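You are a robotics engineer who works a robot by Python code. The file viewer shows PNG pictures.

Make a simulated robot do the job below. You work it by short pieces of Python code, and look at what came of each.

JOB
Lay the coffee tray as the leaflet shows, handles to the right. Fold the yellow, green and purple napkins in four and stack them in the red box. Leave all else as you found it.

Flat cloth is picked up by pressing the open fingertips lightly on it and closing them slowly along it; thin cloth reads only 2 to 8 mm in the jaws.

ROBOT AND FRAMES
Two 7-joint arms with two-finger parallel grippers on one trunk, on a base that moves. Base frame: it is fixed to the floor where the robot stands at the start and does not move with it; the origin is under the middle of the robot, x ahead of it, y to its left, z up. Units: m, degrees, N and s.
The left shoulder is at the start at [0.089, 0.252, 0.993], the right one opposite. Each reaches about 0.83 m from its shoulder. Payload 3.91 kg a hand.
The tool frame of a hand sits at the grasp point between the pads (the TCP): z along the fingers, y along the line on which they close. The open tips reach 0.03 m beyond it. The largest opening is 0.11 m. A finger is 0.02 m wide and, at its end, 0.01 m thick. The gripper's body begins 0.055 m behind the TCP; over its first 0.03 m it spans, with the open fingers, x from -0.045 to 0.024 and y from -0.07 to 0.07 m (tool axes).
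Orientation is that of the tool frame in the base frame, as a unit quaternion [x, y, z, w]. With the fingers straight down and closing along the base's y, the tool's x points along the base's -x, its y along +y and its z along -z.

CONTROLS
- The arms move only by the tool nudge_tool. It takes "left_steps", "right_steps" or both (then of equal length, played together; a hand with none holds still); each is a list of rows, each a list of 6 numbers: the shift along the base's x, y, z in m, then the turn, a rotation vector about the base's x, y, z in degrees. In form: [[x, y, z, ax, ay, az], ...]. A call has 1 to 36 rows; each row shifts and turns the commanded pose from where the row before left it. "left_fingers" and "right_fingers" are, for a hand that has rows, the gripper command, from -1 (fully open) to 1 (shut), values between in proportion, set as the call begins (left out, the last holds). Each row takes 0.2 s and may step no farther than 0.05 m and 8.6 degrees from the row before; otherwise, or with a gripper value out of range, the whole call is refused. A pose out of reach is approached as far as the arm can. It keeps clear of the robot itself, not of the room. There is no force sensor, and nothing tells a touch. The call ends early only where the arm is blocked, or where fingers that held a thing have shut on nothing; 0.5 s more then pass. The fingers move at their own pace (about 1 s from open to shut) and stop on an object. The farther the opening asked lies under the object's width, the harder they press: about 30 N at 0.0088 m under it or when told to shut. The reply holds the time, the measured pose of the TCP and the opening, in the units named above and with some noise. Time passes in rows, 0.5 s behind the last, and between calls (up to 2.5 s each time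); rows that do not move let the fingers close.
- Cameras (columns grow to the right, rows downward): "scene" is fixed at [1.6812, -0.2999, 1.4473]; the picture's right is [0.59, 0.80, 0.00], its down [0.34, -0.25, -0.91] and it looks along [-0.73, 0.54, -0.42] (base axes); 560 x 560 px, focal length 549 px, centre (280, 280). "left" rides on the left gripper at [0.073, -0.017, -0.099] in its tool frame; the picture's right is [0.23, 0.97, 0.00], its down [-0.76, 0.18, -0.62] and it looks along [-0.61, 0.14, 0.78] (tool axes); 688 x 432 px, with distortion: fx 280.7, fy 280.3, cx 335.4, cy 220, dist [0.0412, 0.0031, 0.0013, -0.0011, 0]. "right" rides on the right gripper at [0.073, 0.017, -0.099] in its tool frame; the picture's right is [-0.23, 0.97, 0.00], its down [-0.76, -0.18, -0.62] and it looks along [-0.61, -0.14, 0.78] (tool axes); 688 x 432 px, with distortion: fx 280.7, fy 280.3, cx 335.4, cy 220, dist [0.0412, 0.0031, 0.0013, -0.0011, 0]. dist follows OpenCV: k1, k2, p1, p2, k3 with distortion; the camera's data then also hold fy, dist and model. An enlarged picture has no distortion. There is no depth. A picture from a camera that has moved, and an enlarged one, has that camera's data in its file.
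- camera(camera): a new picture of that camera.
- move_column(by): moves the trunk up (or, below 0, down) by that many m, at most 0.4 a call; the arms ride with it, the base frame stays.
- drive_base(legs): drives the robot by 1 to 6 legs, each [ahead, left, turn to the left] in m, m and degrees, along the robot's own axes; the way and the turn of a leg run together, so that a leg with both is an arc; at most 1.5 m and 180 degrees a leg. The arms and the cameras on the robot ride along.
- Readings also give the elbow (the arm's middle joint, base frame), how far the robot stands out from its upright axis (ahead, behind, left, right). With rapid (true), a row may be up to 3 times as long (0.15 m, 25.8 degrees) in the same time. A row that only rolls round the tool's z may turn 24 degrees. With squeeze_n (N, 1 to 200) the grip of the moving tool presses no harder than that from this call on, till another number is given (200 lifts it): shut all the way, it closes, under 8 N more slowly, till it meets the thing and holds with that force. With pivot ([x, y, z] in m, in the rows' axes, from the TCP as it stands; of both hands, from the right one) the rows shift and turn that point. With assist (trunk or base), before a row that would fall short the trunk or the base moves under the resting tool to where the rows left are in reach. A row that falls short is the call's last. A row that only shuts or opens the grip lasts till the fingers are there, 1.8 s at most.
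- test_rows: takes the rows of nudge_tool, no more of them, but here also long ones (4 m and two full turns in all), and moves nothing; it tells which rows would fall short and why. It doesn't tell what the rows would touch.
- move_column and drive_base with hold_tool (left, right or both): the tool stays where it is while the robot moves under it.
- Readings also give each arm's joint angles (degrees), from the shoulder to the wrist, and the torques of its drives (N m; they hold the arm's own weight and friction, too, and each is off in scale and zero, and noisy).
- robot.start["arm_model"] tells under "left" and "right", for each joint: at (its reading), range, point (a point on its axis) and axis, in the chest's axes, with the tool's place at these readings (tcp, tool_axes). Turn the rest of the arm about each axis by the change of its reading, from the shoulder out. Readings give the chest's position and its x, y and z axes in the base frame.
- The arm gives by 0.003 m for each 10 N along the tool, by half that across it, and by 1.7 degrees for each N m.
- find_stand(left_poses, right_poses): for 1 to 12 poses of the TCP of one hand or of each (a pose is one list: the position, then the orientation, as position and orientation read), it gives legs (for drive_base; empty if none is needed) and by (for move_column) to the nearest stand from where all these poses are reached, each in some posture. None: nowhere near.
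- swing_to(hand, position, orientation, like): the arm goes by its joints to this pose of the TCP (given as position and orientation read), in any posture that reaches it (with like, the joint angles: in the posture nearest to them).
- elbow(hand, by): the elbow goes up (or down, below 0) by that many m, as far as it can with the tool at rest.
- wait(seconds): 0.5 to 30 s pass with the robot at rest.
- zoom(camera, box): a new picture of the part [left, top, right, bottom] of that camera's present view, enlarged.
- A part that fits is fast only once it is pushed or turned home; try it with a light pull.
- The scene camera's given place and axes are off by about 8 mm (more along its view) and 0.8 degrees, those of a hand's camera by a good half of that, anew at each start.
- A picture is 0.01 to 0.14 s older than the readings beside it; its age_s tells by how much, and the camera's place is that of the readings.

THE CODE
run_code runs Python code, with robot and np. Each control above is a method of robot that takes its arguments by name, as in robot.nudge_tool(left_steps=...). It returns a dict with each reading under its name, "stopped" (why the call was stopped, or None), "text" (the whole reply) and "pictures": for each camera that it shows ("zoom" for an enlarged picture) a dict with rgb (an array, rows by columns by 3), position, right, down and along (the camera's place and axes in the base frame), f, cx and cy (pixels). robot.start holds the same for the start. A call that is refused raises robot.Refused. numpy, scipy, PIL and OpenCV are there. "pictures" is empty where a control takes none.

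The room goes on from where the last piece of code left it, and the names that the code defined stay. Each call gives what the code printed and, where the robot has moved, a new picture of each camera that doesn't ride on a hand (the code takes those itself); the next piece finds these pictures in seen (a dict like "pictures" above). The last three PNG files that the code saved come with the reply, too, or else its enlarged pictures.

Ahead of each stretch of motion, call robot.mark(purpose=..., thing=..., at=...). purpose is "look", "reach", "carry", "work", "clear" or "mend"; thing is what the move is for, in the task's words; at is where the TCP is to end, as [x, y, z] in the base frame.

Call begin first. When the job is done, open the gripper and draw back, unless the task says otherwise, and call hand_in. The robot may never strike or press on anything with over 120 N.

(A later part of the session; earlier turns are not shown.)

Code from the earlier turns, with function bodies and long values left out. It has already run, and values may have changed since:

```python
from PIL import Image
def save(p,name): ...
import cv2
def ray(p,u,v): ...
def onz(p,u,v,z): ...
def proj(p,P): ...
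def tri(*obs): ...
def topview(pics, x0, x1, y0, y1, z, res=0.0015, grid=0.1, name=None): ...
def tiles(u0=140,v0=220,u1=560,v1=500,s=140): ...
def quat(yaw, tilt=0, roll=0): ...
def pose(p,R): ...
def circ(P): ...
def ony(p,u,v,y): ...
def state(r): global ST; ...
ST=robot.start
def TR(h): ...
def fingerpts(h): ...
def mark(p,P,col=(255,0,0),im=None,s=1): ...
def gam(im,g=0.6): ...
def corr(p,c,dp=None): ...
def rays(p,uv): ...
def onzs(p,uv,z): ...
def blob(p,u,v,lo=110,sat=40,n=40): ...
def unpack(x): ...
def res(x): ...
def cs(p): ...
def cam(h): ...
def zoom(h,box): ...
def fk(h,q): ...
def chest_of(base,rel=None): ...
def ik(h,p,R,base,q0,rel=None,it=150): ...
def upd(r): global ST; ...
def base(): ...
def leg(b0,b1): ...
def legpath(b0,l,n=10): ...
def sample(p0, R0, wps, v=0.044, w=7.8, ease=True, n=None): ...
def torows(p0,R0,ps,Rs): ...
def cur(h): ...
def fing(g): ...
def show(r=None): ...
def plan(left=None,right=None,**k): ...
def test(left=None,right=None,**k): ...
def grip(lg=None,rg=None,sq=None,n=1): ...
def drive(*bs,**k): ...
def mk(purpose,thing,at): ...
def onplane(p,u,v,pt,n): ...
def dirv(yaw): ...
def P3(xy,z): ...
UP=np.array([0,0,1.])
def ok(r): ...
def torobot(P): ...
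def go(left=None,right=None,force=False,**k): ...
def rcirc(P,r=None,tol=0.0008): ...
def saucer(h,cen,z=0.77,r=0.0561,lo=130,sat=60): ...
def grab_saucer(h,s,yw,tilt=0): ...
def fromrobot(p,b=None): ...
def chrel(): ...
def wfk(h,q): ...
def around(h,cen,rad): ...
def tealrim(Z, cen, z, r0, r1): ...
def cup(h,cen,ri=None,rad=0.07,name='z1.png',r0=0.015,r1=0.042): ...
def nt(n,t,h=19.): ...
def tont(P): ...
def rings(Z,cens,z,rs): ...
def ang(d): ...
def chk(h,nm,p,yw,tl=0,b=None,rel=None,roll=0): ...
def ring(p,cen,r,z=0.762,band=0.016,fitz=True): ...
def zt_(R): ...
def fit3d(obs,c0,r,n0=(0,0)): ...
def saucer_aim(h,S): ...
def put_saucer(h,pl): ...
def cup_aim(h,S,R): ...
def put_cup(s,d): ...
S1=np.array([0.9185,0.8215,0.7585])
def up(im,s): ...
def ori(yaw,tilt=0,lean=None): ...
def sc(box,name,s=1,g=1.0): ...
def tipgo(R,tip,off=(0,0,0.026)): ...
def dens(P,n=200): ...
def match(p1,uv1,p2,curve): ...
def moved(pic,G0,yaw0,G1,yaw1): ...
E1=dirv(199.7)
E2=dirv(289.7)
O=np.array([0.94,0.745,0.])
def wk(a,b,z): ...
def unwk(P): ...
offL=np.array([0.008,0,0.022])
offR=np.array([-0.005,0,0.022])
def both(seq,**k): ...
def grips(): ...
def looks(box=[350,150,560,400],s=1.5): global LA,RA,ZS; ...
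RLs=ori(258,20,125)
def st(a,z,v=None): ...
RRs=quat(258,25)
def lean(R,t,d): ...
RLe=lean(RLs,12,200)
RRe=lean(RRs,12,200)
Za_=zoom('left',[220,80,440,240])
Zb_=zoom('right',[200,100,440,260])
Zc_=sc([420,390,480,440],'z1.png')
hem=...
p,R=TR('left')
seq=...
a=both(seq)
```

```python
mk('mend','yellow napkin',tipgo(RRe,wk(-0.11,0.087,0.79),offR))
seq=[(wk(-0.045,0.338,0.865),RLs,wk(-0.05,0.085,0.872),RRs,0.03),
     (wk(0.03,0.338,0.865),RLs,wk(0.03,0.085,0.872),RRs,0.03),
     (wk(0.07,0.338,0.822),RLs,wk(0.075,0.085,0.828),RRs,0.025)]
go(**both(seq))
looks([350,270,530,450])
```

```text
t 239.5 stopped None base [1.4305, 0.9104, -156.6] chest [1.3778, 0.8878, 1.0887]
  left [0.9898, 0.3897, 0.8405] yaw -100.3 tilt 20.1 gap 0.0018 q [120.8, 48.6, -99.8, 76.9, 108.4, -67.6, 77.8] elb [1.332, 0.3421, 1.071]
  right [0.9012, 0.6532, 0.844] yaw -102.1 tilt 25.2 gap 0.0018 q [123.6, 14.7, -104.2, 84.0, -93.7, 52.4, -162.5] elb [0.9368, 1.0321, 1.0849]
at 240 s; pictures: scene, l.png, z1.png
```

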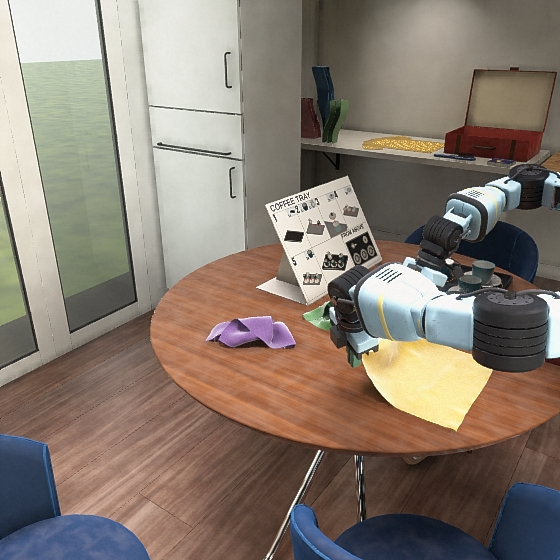

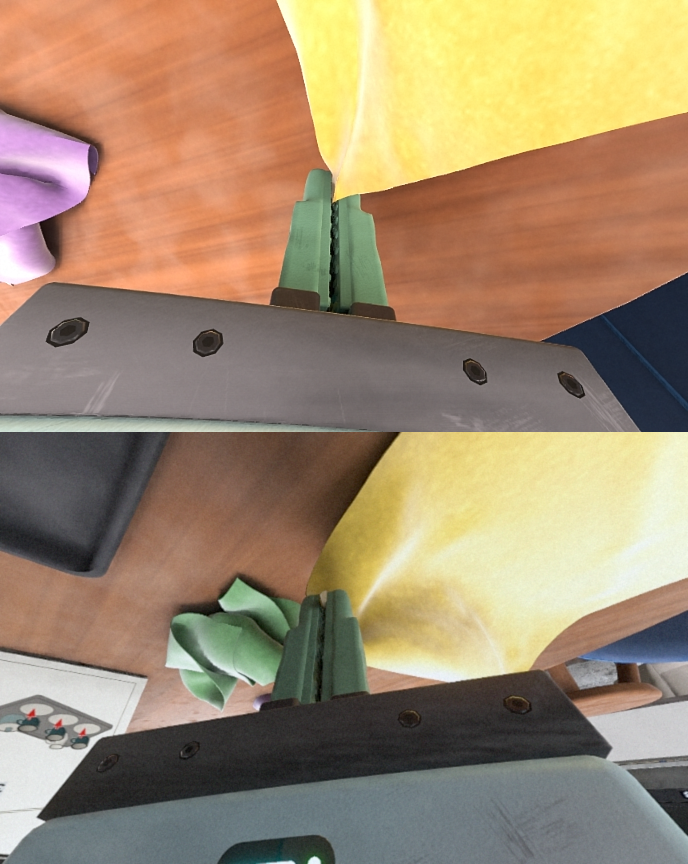

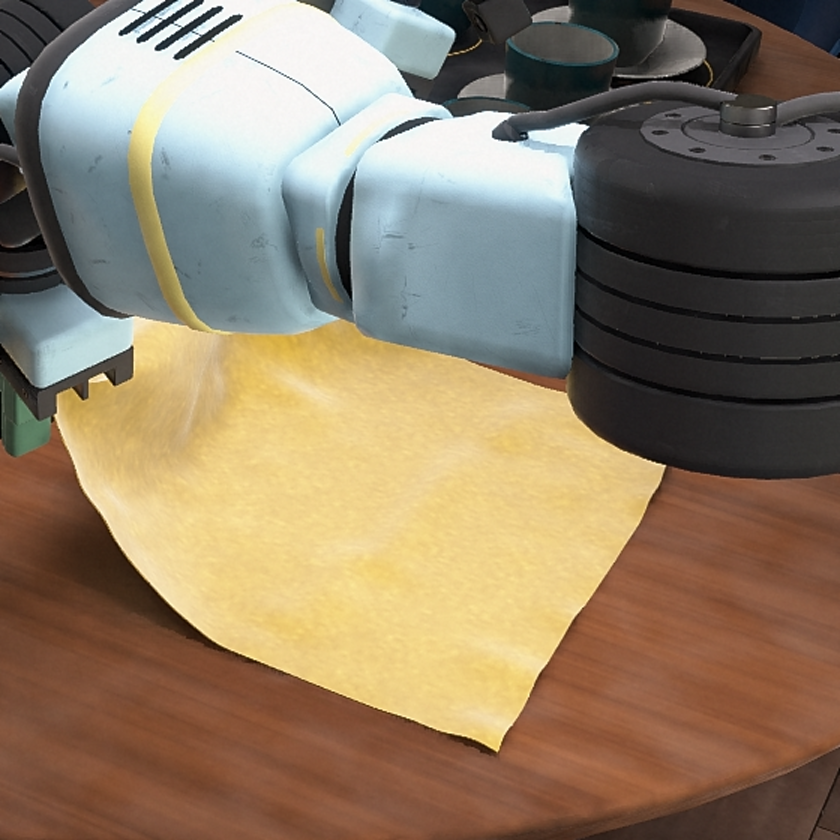

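```python
hs=[(498,752),(440,728),(330,688),(215,645),(170,610),(130,560),(100,515),(78,478),(57,422)]
hl=np.array([(688,111),(600,134),(500,160),(420,178),(380,190),(336,199)])
P=[unwk(onz(ZS,u/1.5,v/1.5,0.758)) for u,v in hs[:4]]+[unwk(match(ZS,np.array(uv)/1.5,LA,hl)[0]) for uv in hs[4:]]
P=np.array(P); print(P.round(3),np.linalg.norm(np.diff(P,axis=0),axis=1).sum())
p,R=TR('left'); print(R.inv().apply(wk(*P[-1])-p))
Za_=zoom('left',[290,150,390,220]); save(Za_,'l.png'); Zc_=sc([335,330,385,380],'z1.png')
```

```text
[[-0.149  0.36   0.758]
 [-0.125  0.358  0.758]
 [-0.078  0.359  0.758]
 [-0.026  0.359  0.758]
 [-0.005  0.359  0.768]
 [ 0.017  0.355  0.783]
 [ 0.035  0.351  0.797]
 [ 0.047  0.348  0.81 ]
 [ 0.062  0.343  0.831]] 0.24094792367157153
[0.0108 0.0077 0.0105]
at 240 s; pictures: l.png, z1.png
```

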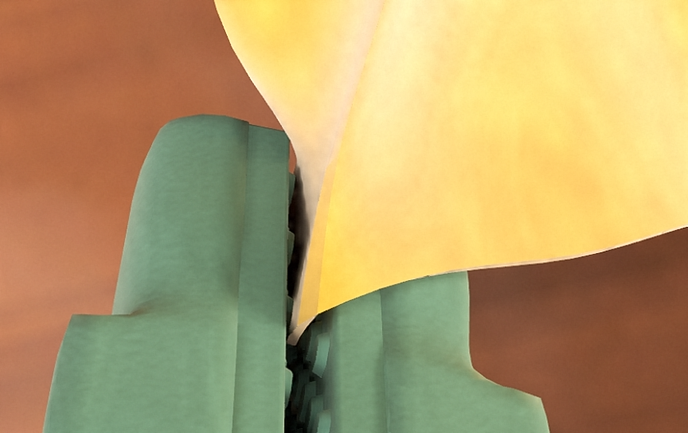

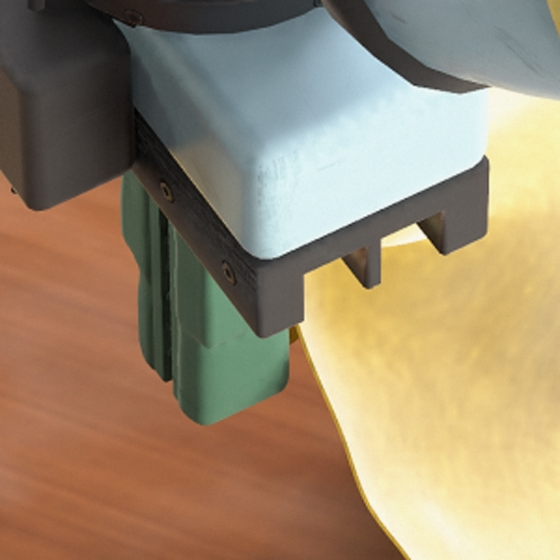

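```python
RLr=ori(275,22,195); RRs=quat(250,25)
seq=[(wk(0.118,0.345,0.772),RLr,wk(0.108,0.087,0.786),RRs,0.018)]
mk('mend','yellow napkin',tipgo(RLr,seq[0][0],offL))
go(**both(seq))
grip(lg=0.03)
p,R=cur('left')
go(left=[(p+0.012*E2+0.012*E1+0.02*UP,None,0.02),(wk(0.125,0.352,0.83),quat(289.7))],lg=0.034)
looks([330,270,510,450])
```

```text
t 241.1 stopped None base [1.4305, 0.9104, -156.6] chest [1.3777, 0.8878, 1.0882]
  left [0.9536, 0.3753, 0.7925] yaw -85.7 tilt 22.1 gap 0.0018 q [121.6, 44.5, -109.8, 82.6, 79.5, -51.9, 115.8] elb [1.312, 0.3518, 1.0689]
  right [0.8729, 0.6389, 0.8021] yaw -109.8 tilt 25.1 gap 0.0018 q [119.2, 10.4, -105.7, 74.0, -96.3, 50.1, -158.8] elb [0.9436, 1.0092, 1.058]
gaps 0.0298 0.0018 None
t 243.6 stopped None base [1.4305, 0.9104, -156.6] chest [1.3779, 0.8877, 1.0882]
  left [0.9413, 0.3709, 0.83] yaw -70.3 tilt 0.1 gap 0.0338 q [122.4, 30.5, -105.0, 55.6, 99.1, -78.7, 110.3] elb [1.2429, 0.397, 1.0761]
  right [0.8728, 0.6391, 0.8027] yaw -109.9 tilt 25.2 gap 0.0018 q [119.3, 10.5, -105.7, 74.2, -96.3, 50.2, -158.7] elb [0.9436, 1.0092, 1.058]
at 244 s; pictures: scene, l.png, z1.png
```

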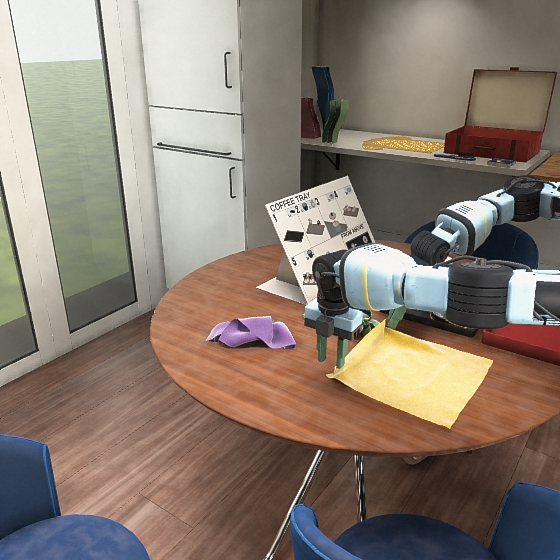

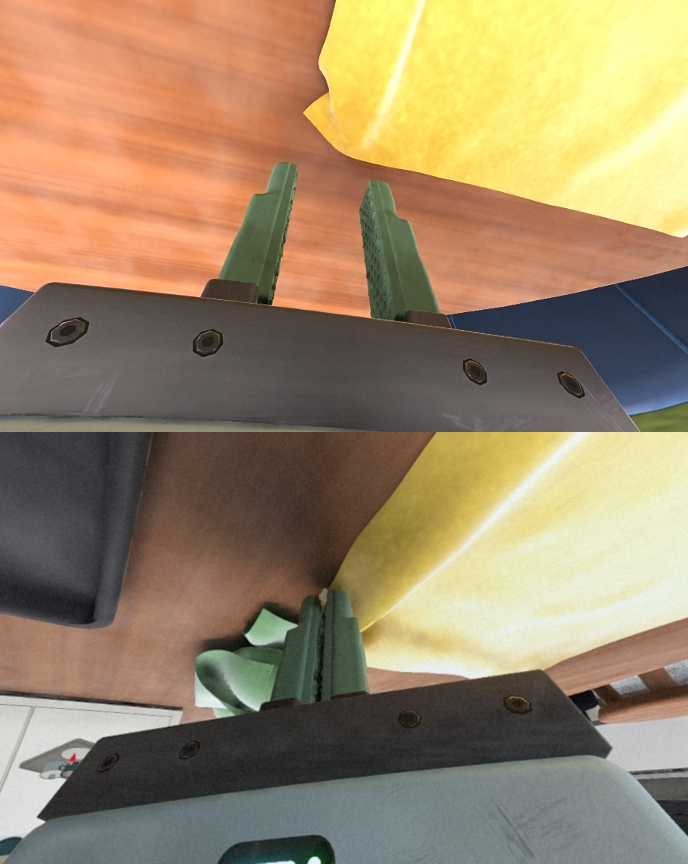

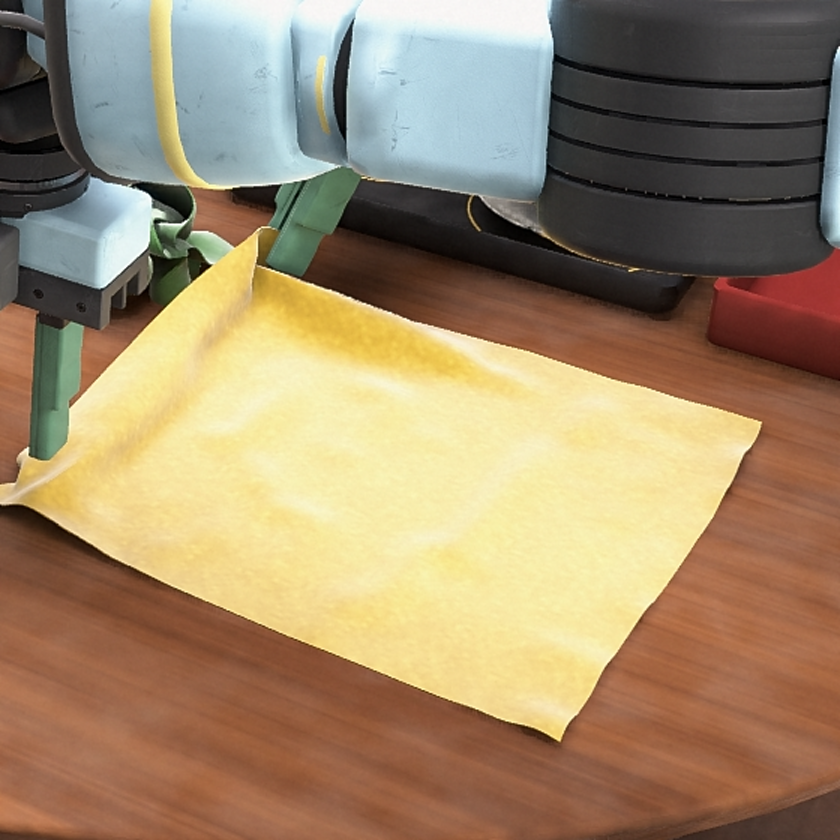

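```python
Za_=zoom('left',[270,50,410,170]); Zc_=sc([315,352,365,402],'z1.png'); save(Za_,'l.png')
print([unwk(onz(ZS,u/1.5,v/1.5,0.758)).round(3) for u,v in[(560,741),(761,423),(110,557),(500,345)]])
```

```text
[array([-0.136,  0.36 ,  0.758]), array([-0.141,  0.072,  0.758]), array([0.074, 0.349, 0.758]), array([-0.009,  0.071,  0.758])]
at 244 s; pictures: z1.png, l.png
```

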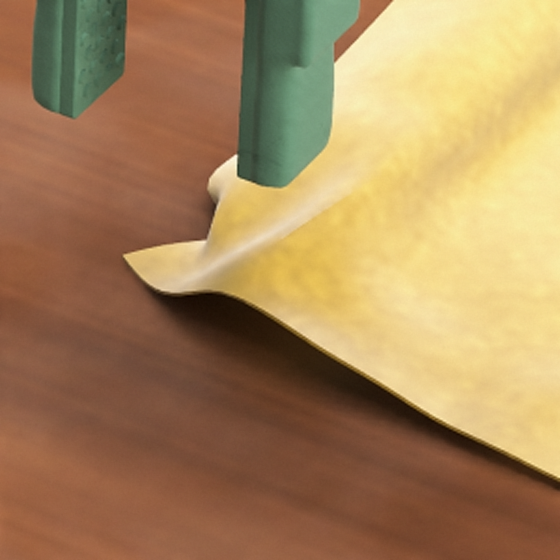

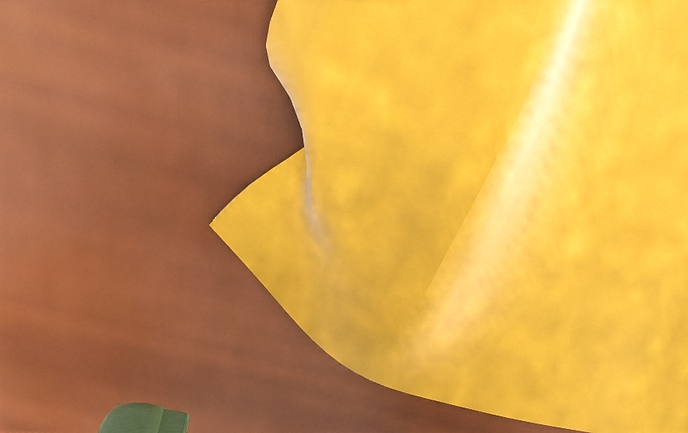

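```python
X,e_=tri((Za_,209,225),(Zc_,122,255)); print(unwk(X),e_)
hs=[(122,255),(145,283),(170,295),(215,292),(260,313),(340,365),(440,425)]
for uv in[(270,295),(340,362),(430,400),(590,432)]: print(unwk(match(Za_,uv,Zc_,hs)[0]))
print(unwk(tri((Za_,303,148),(Zc_,205,240))[0]),unwk(onz(Za_,266,45,0.757)))
print('finger',unwk(onplane(Zc_,280,186,P3((0,0),0.80),UP)),[unwk(f) for f in fingerpts('left')[4:]])
```

```text
[0.1473 0.3344 0.7584] [0.0021743661943310574, 0.0021743661943309993]
[0.1341 0.342  0.7591]
[0.1217 0.3471 0.7671]
[0.1058 0.3503 0.7671]
[0.0761 0.3528 0.7615]
[0.1359 0.3206 0.7586] [0.1414 0.3077 0.757 ]
finger [0.1068 0.3524 0.8   ] [array([0.1079, 0.3626, 0.8   ]), array([0.1079, 0.3426, 0.8   ]), array([0.0979, 0.3626, 0.8   ]), array([0.0979, 0.3426, 0.8001])]
at 244 s; pictures: none, as the robot has not moved
```

```python
tg=wk(0.131,0.338,0.783)
mk('reach','yellow napkin',tg)
go(left=[(tg+0.012*UP,quat(289.7),0.02),(tg,None,0.006)],quiet=True); print(unwk(TR('left')[0]),ST['left_joint torques'])
La=zoom('left',[230,100,440,250])
grip(lg=0.0); print(unwk(TR('left')[0]))
Lb=zoom('left',[230,100,440,250]); Image.fromarray(np.vstack([La['rgb'],Lb['rgb']])).save('l.png')
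Zc_=sc([305,342,375,412],'z1.png')
```

```text
[0.1313 0.3379 0.7835] [16.11, -0.28, 4.41, -0.7, -0.17, 0.17, -0.11]
gaps 0.0019 0.0018 None
[0.1315 0.3379 0.7835]
at 246 s; pictures: scene, l.png, z1.png
```

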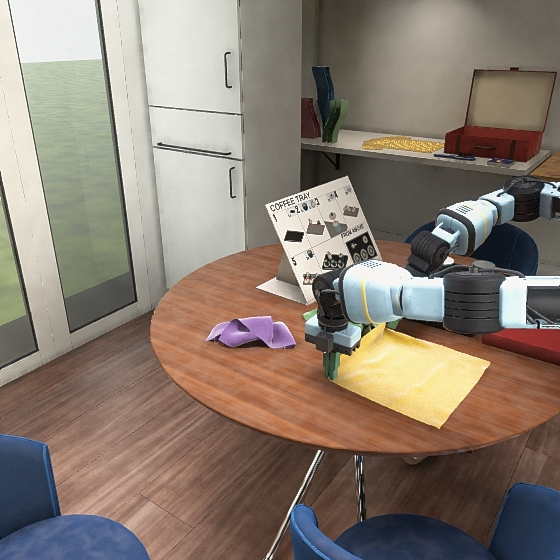

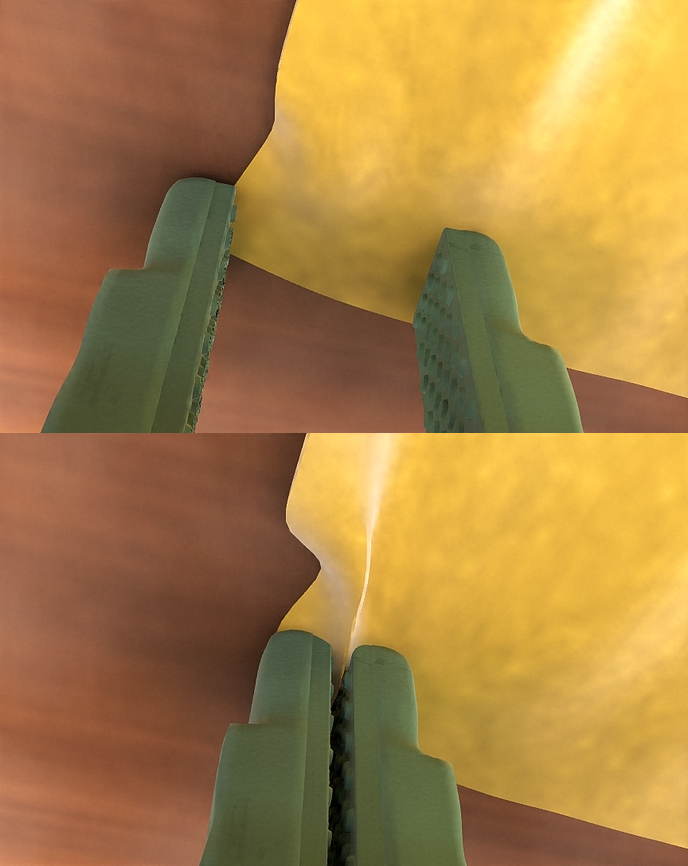

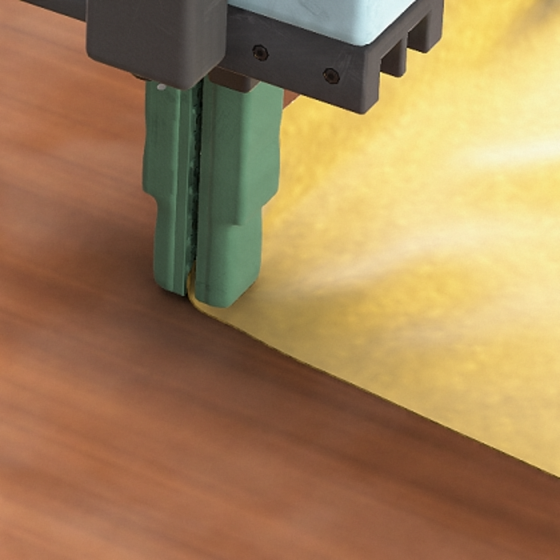

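```python
def mask(p,col):
    hsv=cv2.cvtColor(np.ascontiguousarray(p['rgb']),cv2.COLOR_RGB2HSV); H,S_,V=[hsv[...,i].astype(int) for i in range(3)]
    if col=='y': return (H>=18)&(H<=36)&(S_>45)&(V>60)
    if col=='g': return (H>=40)&(H<=75)&(S_>35)&(V>40)
    return (H>=125)&(H<=155)&(S_>30)
def wtop(pics,a0=-0.25,a1=0.25,b0=-0.05,b1=0.45,z=0.758,res=0.0006,name='top.png'):
    H=int((a1-a0)/res);W=int((b1-b0)/res)
    A,B_=np.meshgrid(a1-(np.arange(H)+.5)*res,b1-(np.arange(W)+.5)*res,indexing='ij')
    P=O+A.reshape(-1,1)*E1+B_.reshape(-1,1)*E2+z*UP; out=np.zeros((H,W,3),np.uint8)
    for p in pics:
        uv=proj(p,P).astype(np.float32).reshape(H,W,2); h,w=p['rgb'].shape[:2]
        m=(uv[...,0]>=0)&(uv[...,0]<=w-1)&(uv[...,1]>=0)&(uv[...,1]<=h-1)
        out[m]=cv2.remap(np.ascontiguousarray(p['rgb']),uv[...,0],uv[...,1],cv2.INTER_LINEAR)[m]
    o=out.copy()
    As=np.arange(np.ceil(a0/.05)*.05,a1,.05);Bs=np.arange(np.ceil(b0/.05)*.05,b1,.05)
    for a in As: r=int((a1-a)/res); cv2.line(o,(0,r),(W,r),(0,0,255),1)
    for b in Bs: c=int((b1-b)/res); cv2.line(o,(c,0),(c,H),(0,0,255),1)
    out=cv2.addWeighted(o,.4,out,.6,0)
    for a in As: cv2.putText(out,'a%.2f'%a,(2,int((a1-a)/res)-2),0,.4,(0,255,255),1)
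    for b in Bs: cv2.putText(out,'b%.2f'%b,(int((b1-b)/res)+2,12),0,.4,(0,255,255),1)
    Image.fromarray(out).save(name)
ZS=zoom('scene',[320,280,510,470]); wtop([ZS])
def extreme(p,col,d,z=0.758):
    m=cv2.morphologyEx(mask(p,col).astype(np.uint8),cv2.MORPH_OPEN,np.ones((2,2),np.uint8)); n,lab,stt,_=cv2.connectedComponentsWithStats(m)
    v,u=np.nonzero(lab==1+np.argmax(stt[1:,4])); P=onzs(p,np.c_[u,v],z); ab=np.c_[(P-O)@E1,(P-O)@E2]
    return ab[np.argmax(ab@np.array(d))]
print(extreme(ZS,'y',(-1,1)),extreme(ZS,'y',(-1,-1)))
```

```text
[-0.1204  0.3715] [-0.1377  0.0817]
at 246 s; pictures: top.png
```

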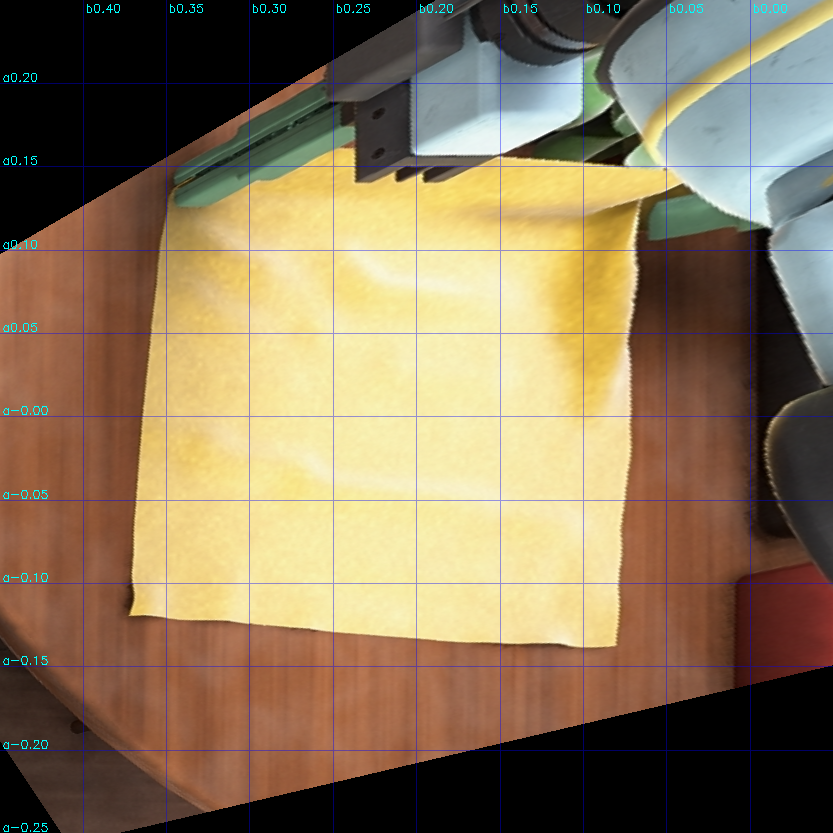

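```python
offL=np.array([0,0,0.03])
RL0=quat(289.7); RLe=ori(287,18,198); RRe=lean(quat(256,25),12,200)
seq=[(wk(0.105,0.341,0.795),RL0,wk(0.088,0.088,0.812),RRs,0.025),
     (wk(0.02,0.351,0.832),ori(288,8,198),wk(0.0,0.095,0.842),quat(254,25),0.03),
     (wk(-0.055,0.358,0.805),RLe,wk(-0.077,0.10,0.815),RRe,0.03),
     (wk(-0.086,0.361,0.768),RLe,wk(-0.110,0.102,0.783),RRe,0.016)]
a=both(seq); mk('work','yellow napkin',a['right'][-1][0])
go(**a)
looks([350,280,530,460])
```

```text
t 249.2 stopped None base [1.4305, 0.9104, -156.6] chest [1.3774, 0.8877, 1.0874]
  left [1.1513, 0.4372, 0.7964] yaw -72.9 tilt 17.6 gap 0.0019 q [125.9, 71.5, -115.2, 127.7, 62.5, -62.5, 147.4] elb [1.4642, 0.3161, 1.0748]
  right [1.0848, 0.7001, 0.7973] yaw -104.5 tilt 32.9 gap 0.0018 q [122.2, 9.4, -113.7, 121.4, -137.4, 66.0, -107.0] elb [0.945, 1.004, 1.0702]
at 249 s; pictures: scene, l.png, z1.png
```

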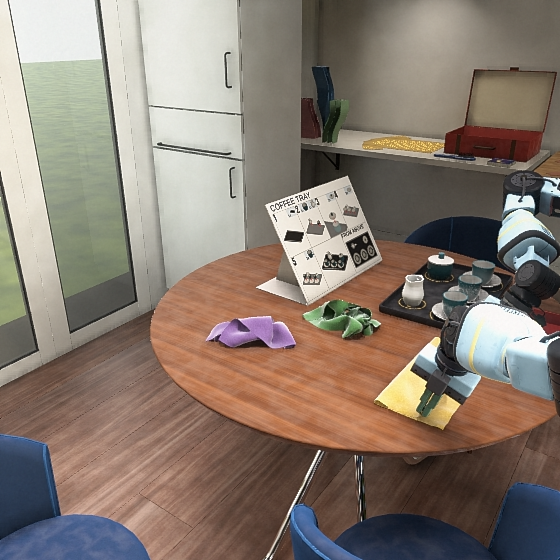

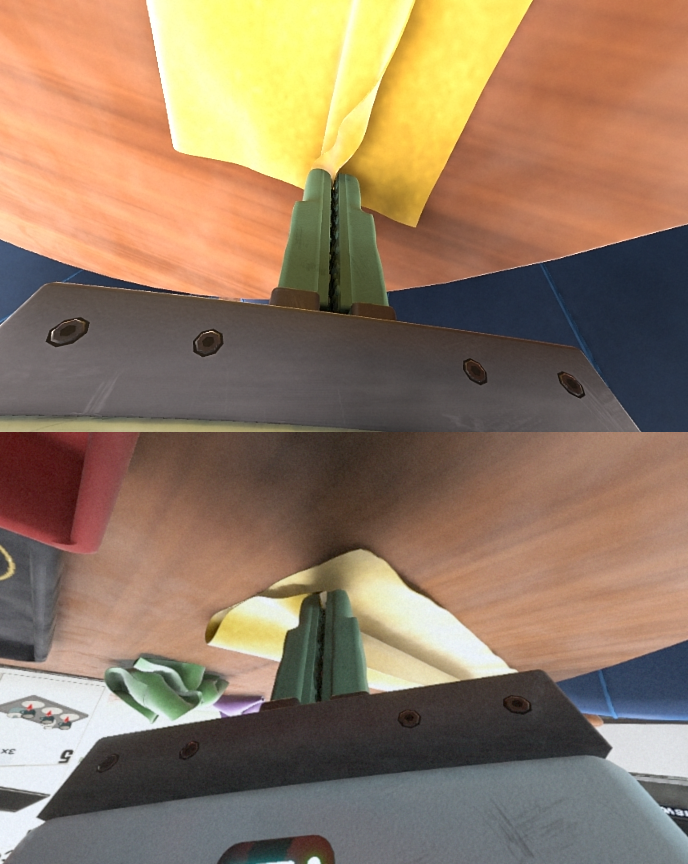

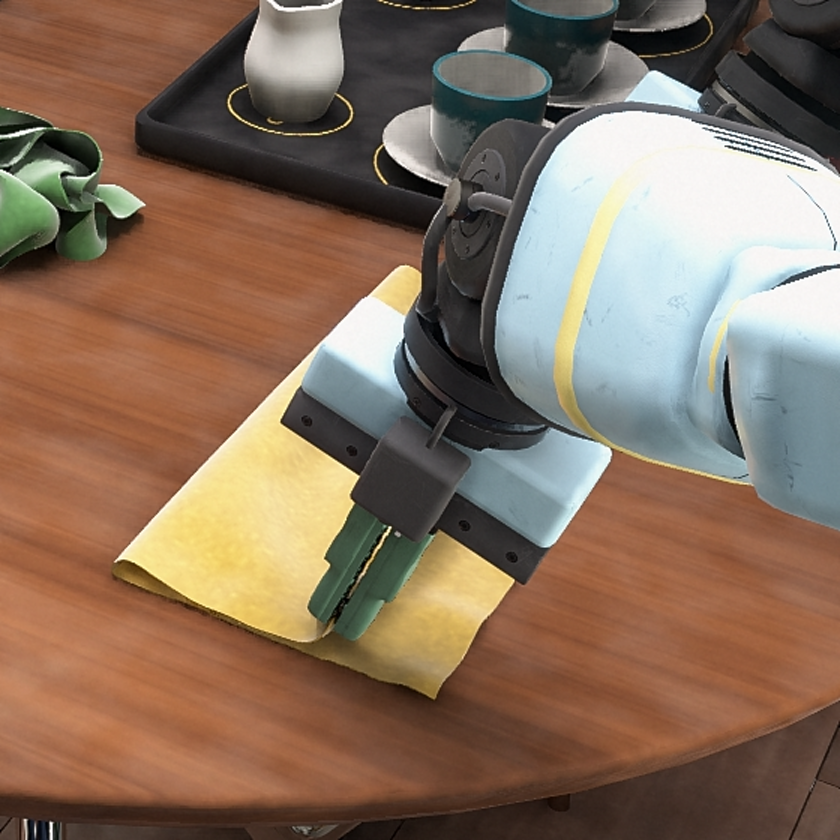

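```python
print('scene',[unwk(onz(ZS,u/1.5,v/1.5,z)).round(3) for u,v,z in[(111,571,.762),(436,699,.758),(398,266,.77)]])
print('left',[unwk(onz(LA,u,v,z)).round(3) for u,v,z in[(174,149,.761),(416,227,.756)]],'right',[unwk(onz(RA,u,v-432,z)).round(3) for u,v,z in[(361,549,.761),(205,637,.766)]])
print([unwk(g) for g in grips()])
```

```text
scene [array([0.017, 0.371, 0.762]), array([-0.127,  0.37 ,  0.758]), array([0.   , 0.062, 0.77 ])]
left [array([0.011, 0.373, 0.761]), array([-0.134,  0.375,  0.756])] right [array([-0.143,  0.089,  0.761]), array([0.009, 0.082, 0.766])]
[array([-0.0861,  0.3607,  0.7678]), array([-0.1101,  0.1027,  0.7814])]
at 249 s; pictures: none, as the robot has not moved
```

```python
go(**both([(wk(-0.100,0.363,0.765),RLe,wk(-0.124,0.104,0.781),RRe,0.008)]),quiet=True)
mk('clear','yellow napkin',wk(-0.13,0.3,0.87))
grip(lg=0.024,rg=0.024)
pl_=cur('left')[0];pr_=cur('right')[0]
RLp=quat(199.7,11); RRp=quat(199.7,-11)
mk('reach','yellow napkin',wk(-0.12,0.10,0.785))
go(left=[(pl_-0.016*E1+0.028*UP,None,0.018),(wk(-0.135,0.30,0.88),quat(235,5)),(wk(-0.135,0.24,0.885),RLp)],
   right=[(pr_-0.016*E1+0.028*UP,None,0.018),(wk(-0.07,0.07,0.875),quat(228,8)),(wk(0.0,0.08,0.875),RRp)],lg=0.034,rg=0.034)
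looks([350,280,530,460])
wtop([ZS,RA,LA],a0=-0.22,a1=0.1)
```

```text
gaps 0.0238 0.0237 None
t 254.3 stopped None base [1.4305, 0.9105, -156.6] chest [1.3773, 0.8877, 1.0856]
  left [1.1481, 0.5648, 0.8849] yaw -160.3 tilt 11.1 gap 0.0339 q [138.9, 53.0, -110.1, 137.5, 81.5, -76.6, 81.0] elb [1.3629, 0.3351, 1.1321]
  right [0.968, 0.6693, 0.8748] yaw -160.3 tilt 11.0 gap 0.0338 q [123.2, 2.5, -95.4, 69.6, -76.0, 89.1, -109.9] elb [0.961, 0.965, 1.0831]
at 254 s; pictures: scene, l.png, z1.png, top.png
```

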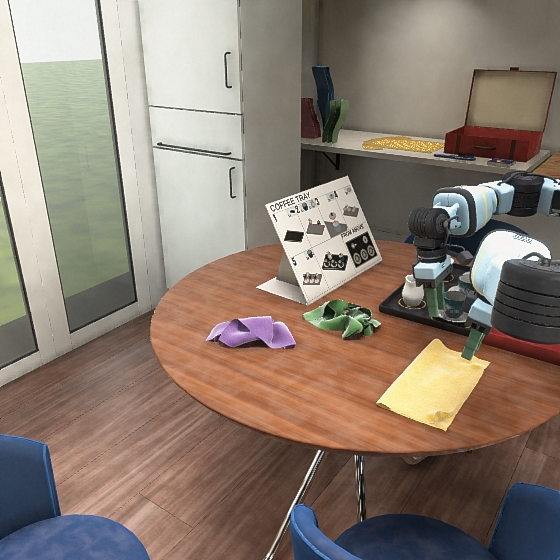

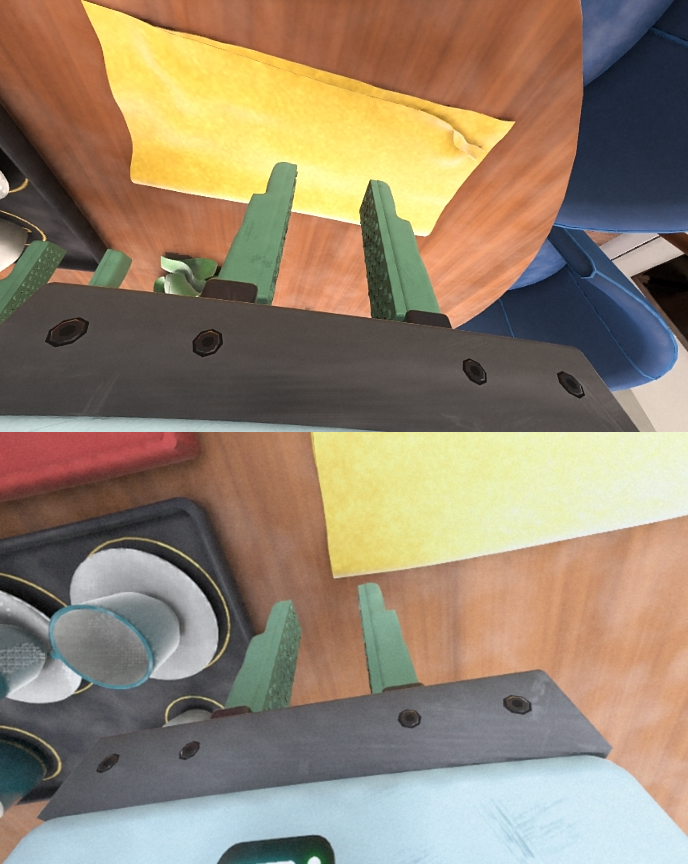

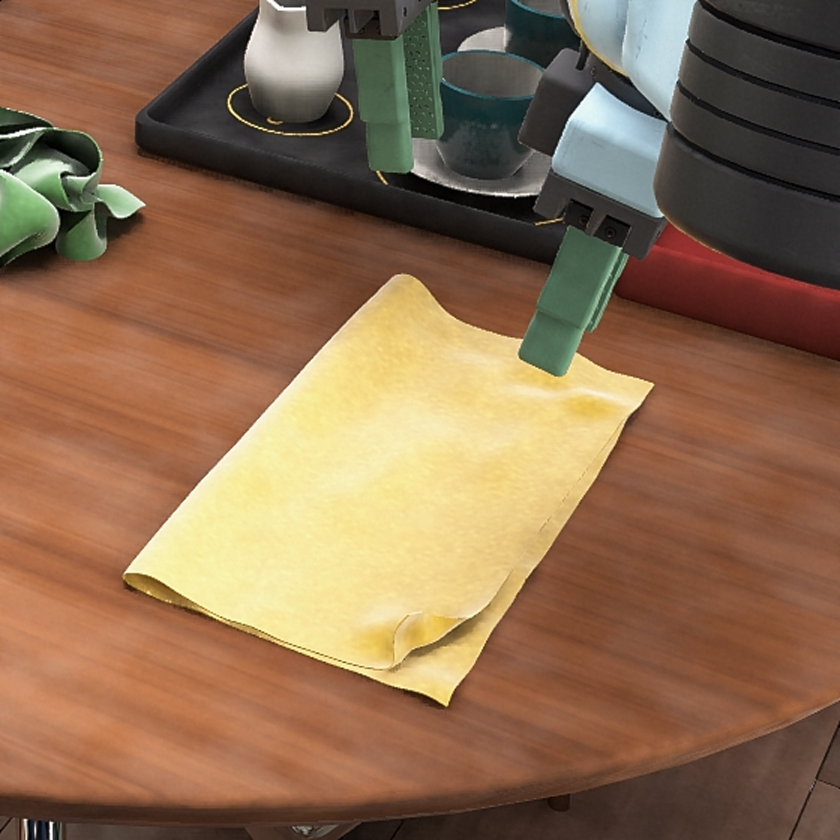

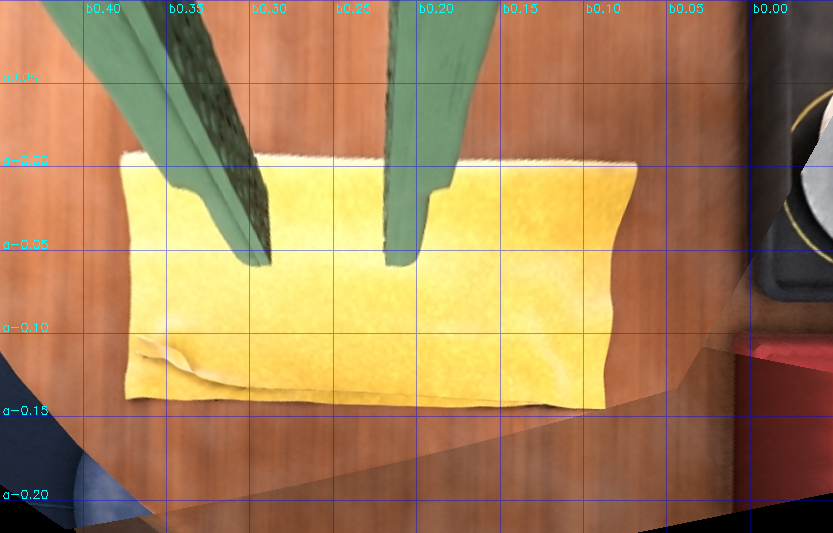

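```python
Za_=zoom('left',[410,90,530,175]); save(Za_,'l.png'); Zc_=sc([420,398,460,438],'z1.png')
```

```text
at 254 s; pictures: l.png, z1.png
```

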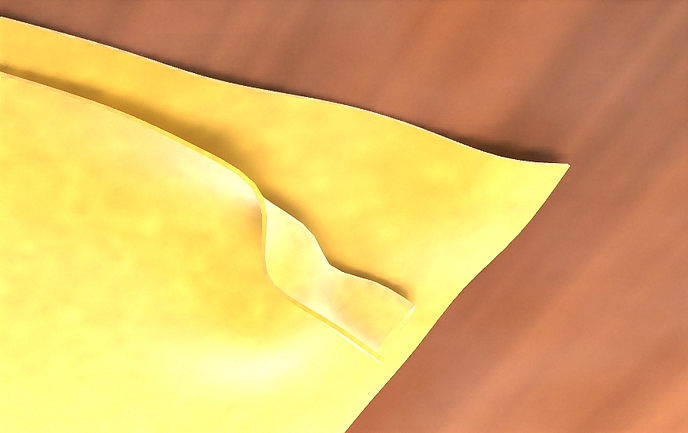

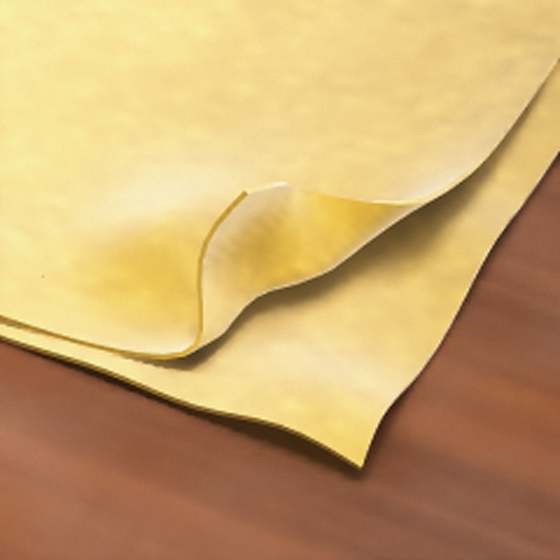

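```python
Rv=quat(199.7)
mk('work','yellow napkin',wk(-0.15,0.358,0.788))
go(left=[(wk(-0.085,0.345,0.82),Rv),(wk(-0.08,0.358,0.7885),None,0.015)],lg=0.004,quiet=True)
go(left=[(wk(-0.15,0.36,0.788),None,0.014)],quiet=True); print(unwk(TR('left')[0]))
mk('reach','yellow napkin',wk(-0.12,0.10,0.785))
go(left=[(wk(-0.155,0.355,0.825),None,0.025),(wk(-0.14,0.22,0.86),RLp),(wk(-0.137,0.10,0.845),RLp)],lg=0.03)
looks([350,280,530,460])
```

```text
[-0.1499  0.3601  0.7876]
t 260.2 stopped None base [1.4305, 0.9104, -156.6] chest [1.3783, 0.8877, 1.0909]
  left [1.1029, 0.697, 0.8442] yaw -160.2 tilt 11.0 gap 0.0298 q [129.2, 24.0, -107.7, 128.0, 75.9, -76.4, 102.4] elb [1.2191, 0.4249, 1.1159]
  right [0.9679, 0.6694, 0.8743] yaw -160.1 tilt 10.9 gap 0.0338 q [122.4, 2.4, -95.8, 69.4, -76.4, 88.5, -110.2] elb [0.9618, 0.965, 1.0852]
at 260 s; pictures: scene, l.png, z1.png
```

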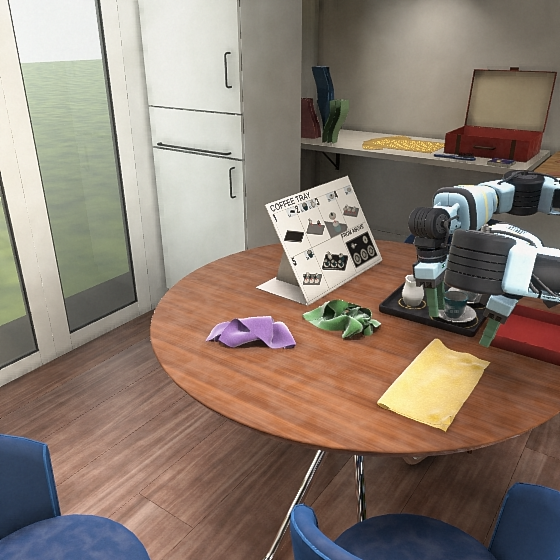

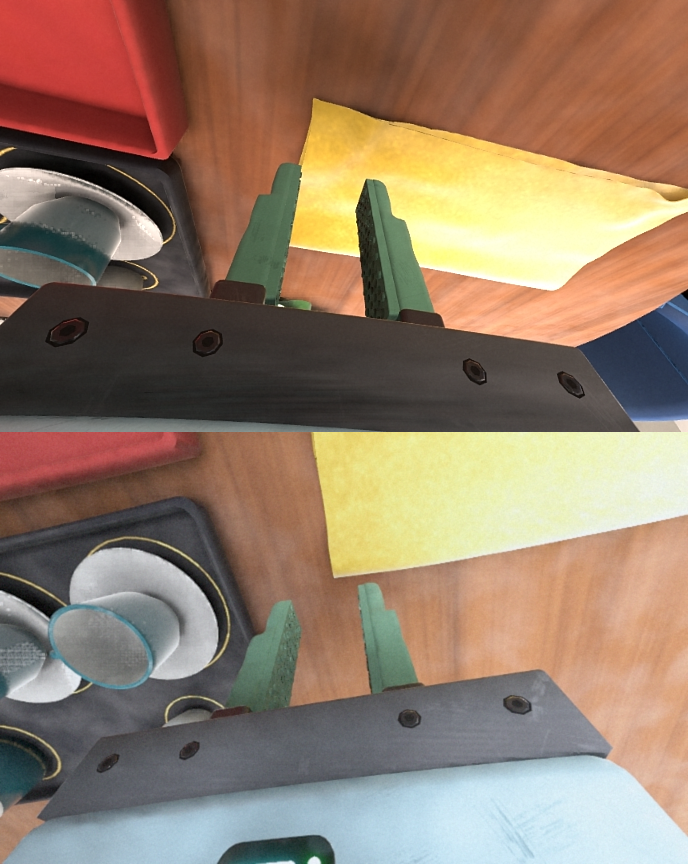

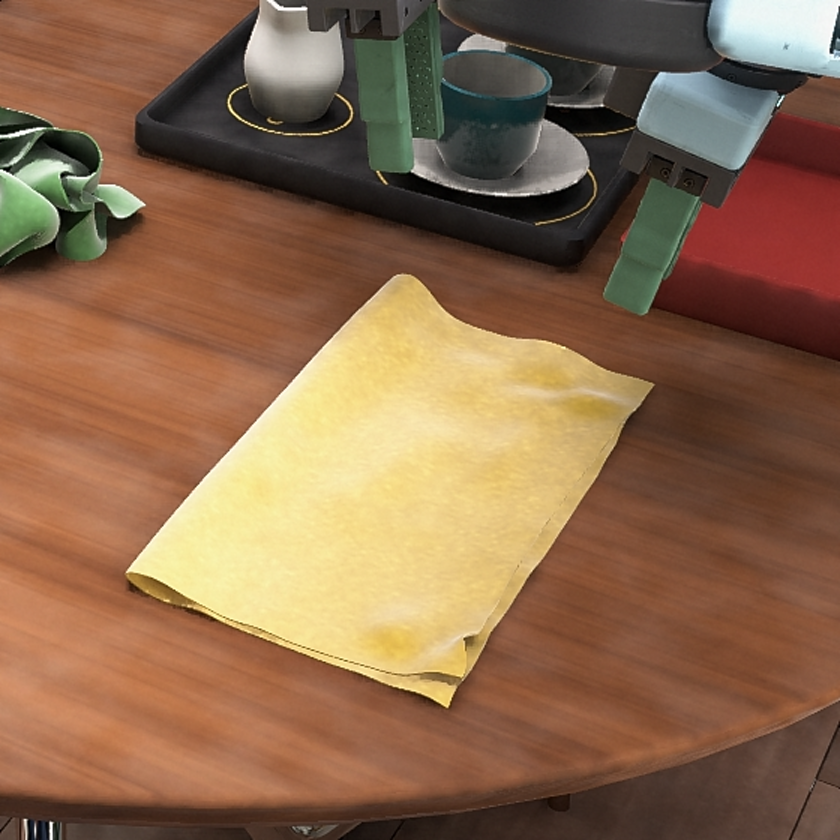

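```python
Zr_=zoom('right',[40,60,380,260]); ring(Zr_,S1,0.0595,0.76)
Za_=zoom('left',[270,75,410,185]); Zb_=zoom('right',[270,20,430,170]); Image.fromarray(np.vstack([gam(Za_['rgb'],1.4),gam(Zb_['rgb'],1.4)])).save('l.png')
print('L',[unwk(onz(LA,u,v,0.757)).round(3) for u,v in[(313,98),(307,135),(378,119)]])
print('R',[unwk(onz(RA,u,v,z)).round(3) for u,v,z in[(333,145,.768),(325,90,.764),(315,30,.761),(500,120,.766)]])
print(unwk(tri((RA,333,145),(ZS,398/1.5,276/1.5))[0]))
print(ST['left_joint torques'],ST['right_joint torques'])
```

```text
ring (array([0.9174, 0.819 ]), np.float64(0.060272506949783665), np.float64(0.00042785282439962696), 559) -> z 0.7629 [0.9188 0.817 ]
L [array([-0.145,  0.084,  0.757]), array([-0.12 ,  0.084,  0.757]), array([-0.142,  0.125,  0.757])]
R [array([-0.005,  0.079,  0.768]), array([-0.043,  0.082,  0.764]), array([-0.079,  0.083,  0.761]), array([0.004, 0.201, 0.766])]
[-0.006   0.0796  0.7744]
[12.66, 0.27, 5.62, 0.66, -0.28, 0.1, -0.1] [22.36, 1.33, 8.14, -0.88, 0.31, 0.02, -0.03]
at 260 s; pictures: l.png
```

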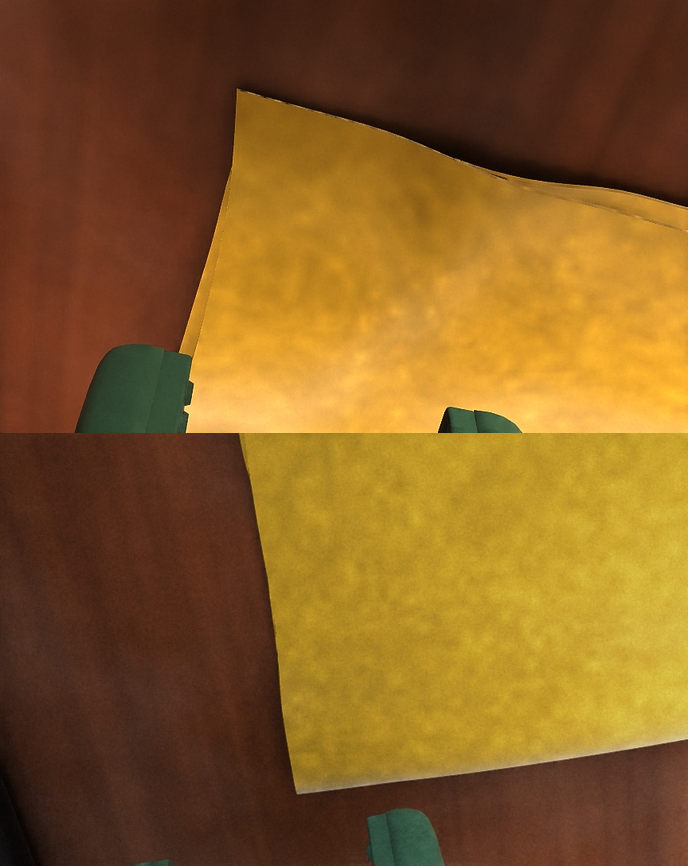

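```python
offL=np.array([0,0,0.03]); offR=offL.copy()
RLq=lean(RLp,4,289.7); RRq=lean(RRp,4,289.7)
gl=wk(-0.132,0.096,0.7563); gr=wk(-0.017,0.092,0.7603)
a=both([(gl+0.014*UP,RLq,gr+0.02*UP,RRq,0.025),(gl,RLq,gr,RRq,0.007)])
mk('reach','yellow napkin',a['left'][-1][0])
go(**a,lg=0.03,rg=0.03,quiet=True); print([unwk(g) for g in grips()],ST['left_joint torques'],ST['right_joint torques'])
def handzooms(box=[240,100,440,240],g=1.0):
    return np.hstack([gam(zoom('left',box)['rgb'],g),gam(zoom('right',box)['rgb'],g)])
i1=handzooms()
grip(lg=0.0,rg=0.0)
i2=handzooms()
Image.fromarray(np.vstack([i1,i2])).save('l.png')
ZS=sc([410,310,510,410],'z1.png',1.3)
```

```text
[array([-0.1319,  0.0962,  0.7565]), array([-0.0175,  0.0926,  0.7601])] [12.2, -0.27, 5.18, 0.93, -0.47, 0.0, -0.08] [21.33, 0.74, 7.59, -0.15, 0.32, -0.06, -0.03]
gaps 0.0011 0.0019 None
at 263 s; pictures: scene, l.png, z1.png
```

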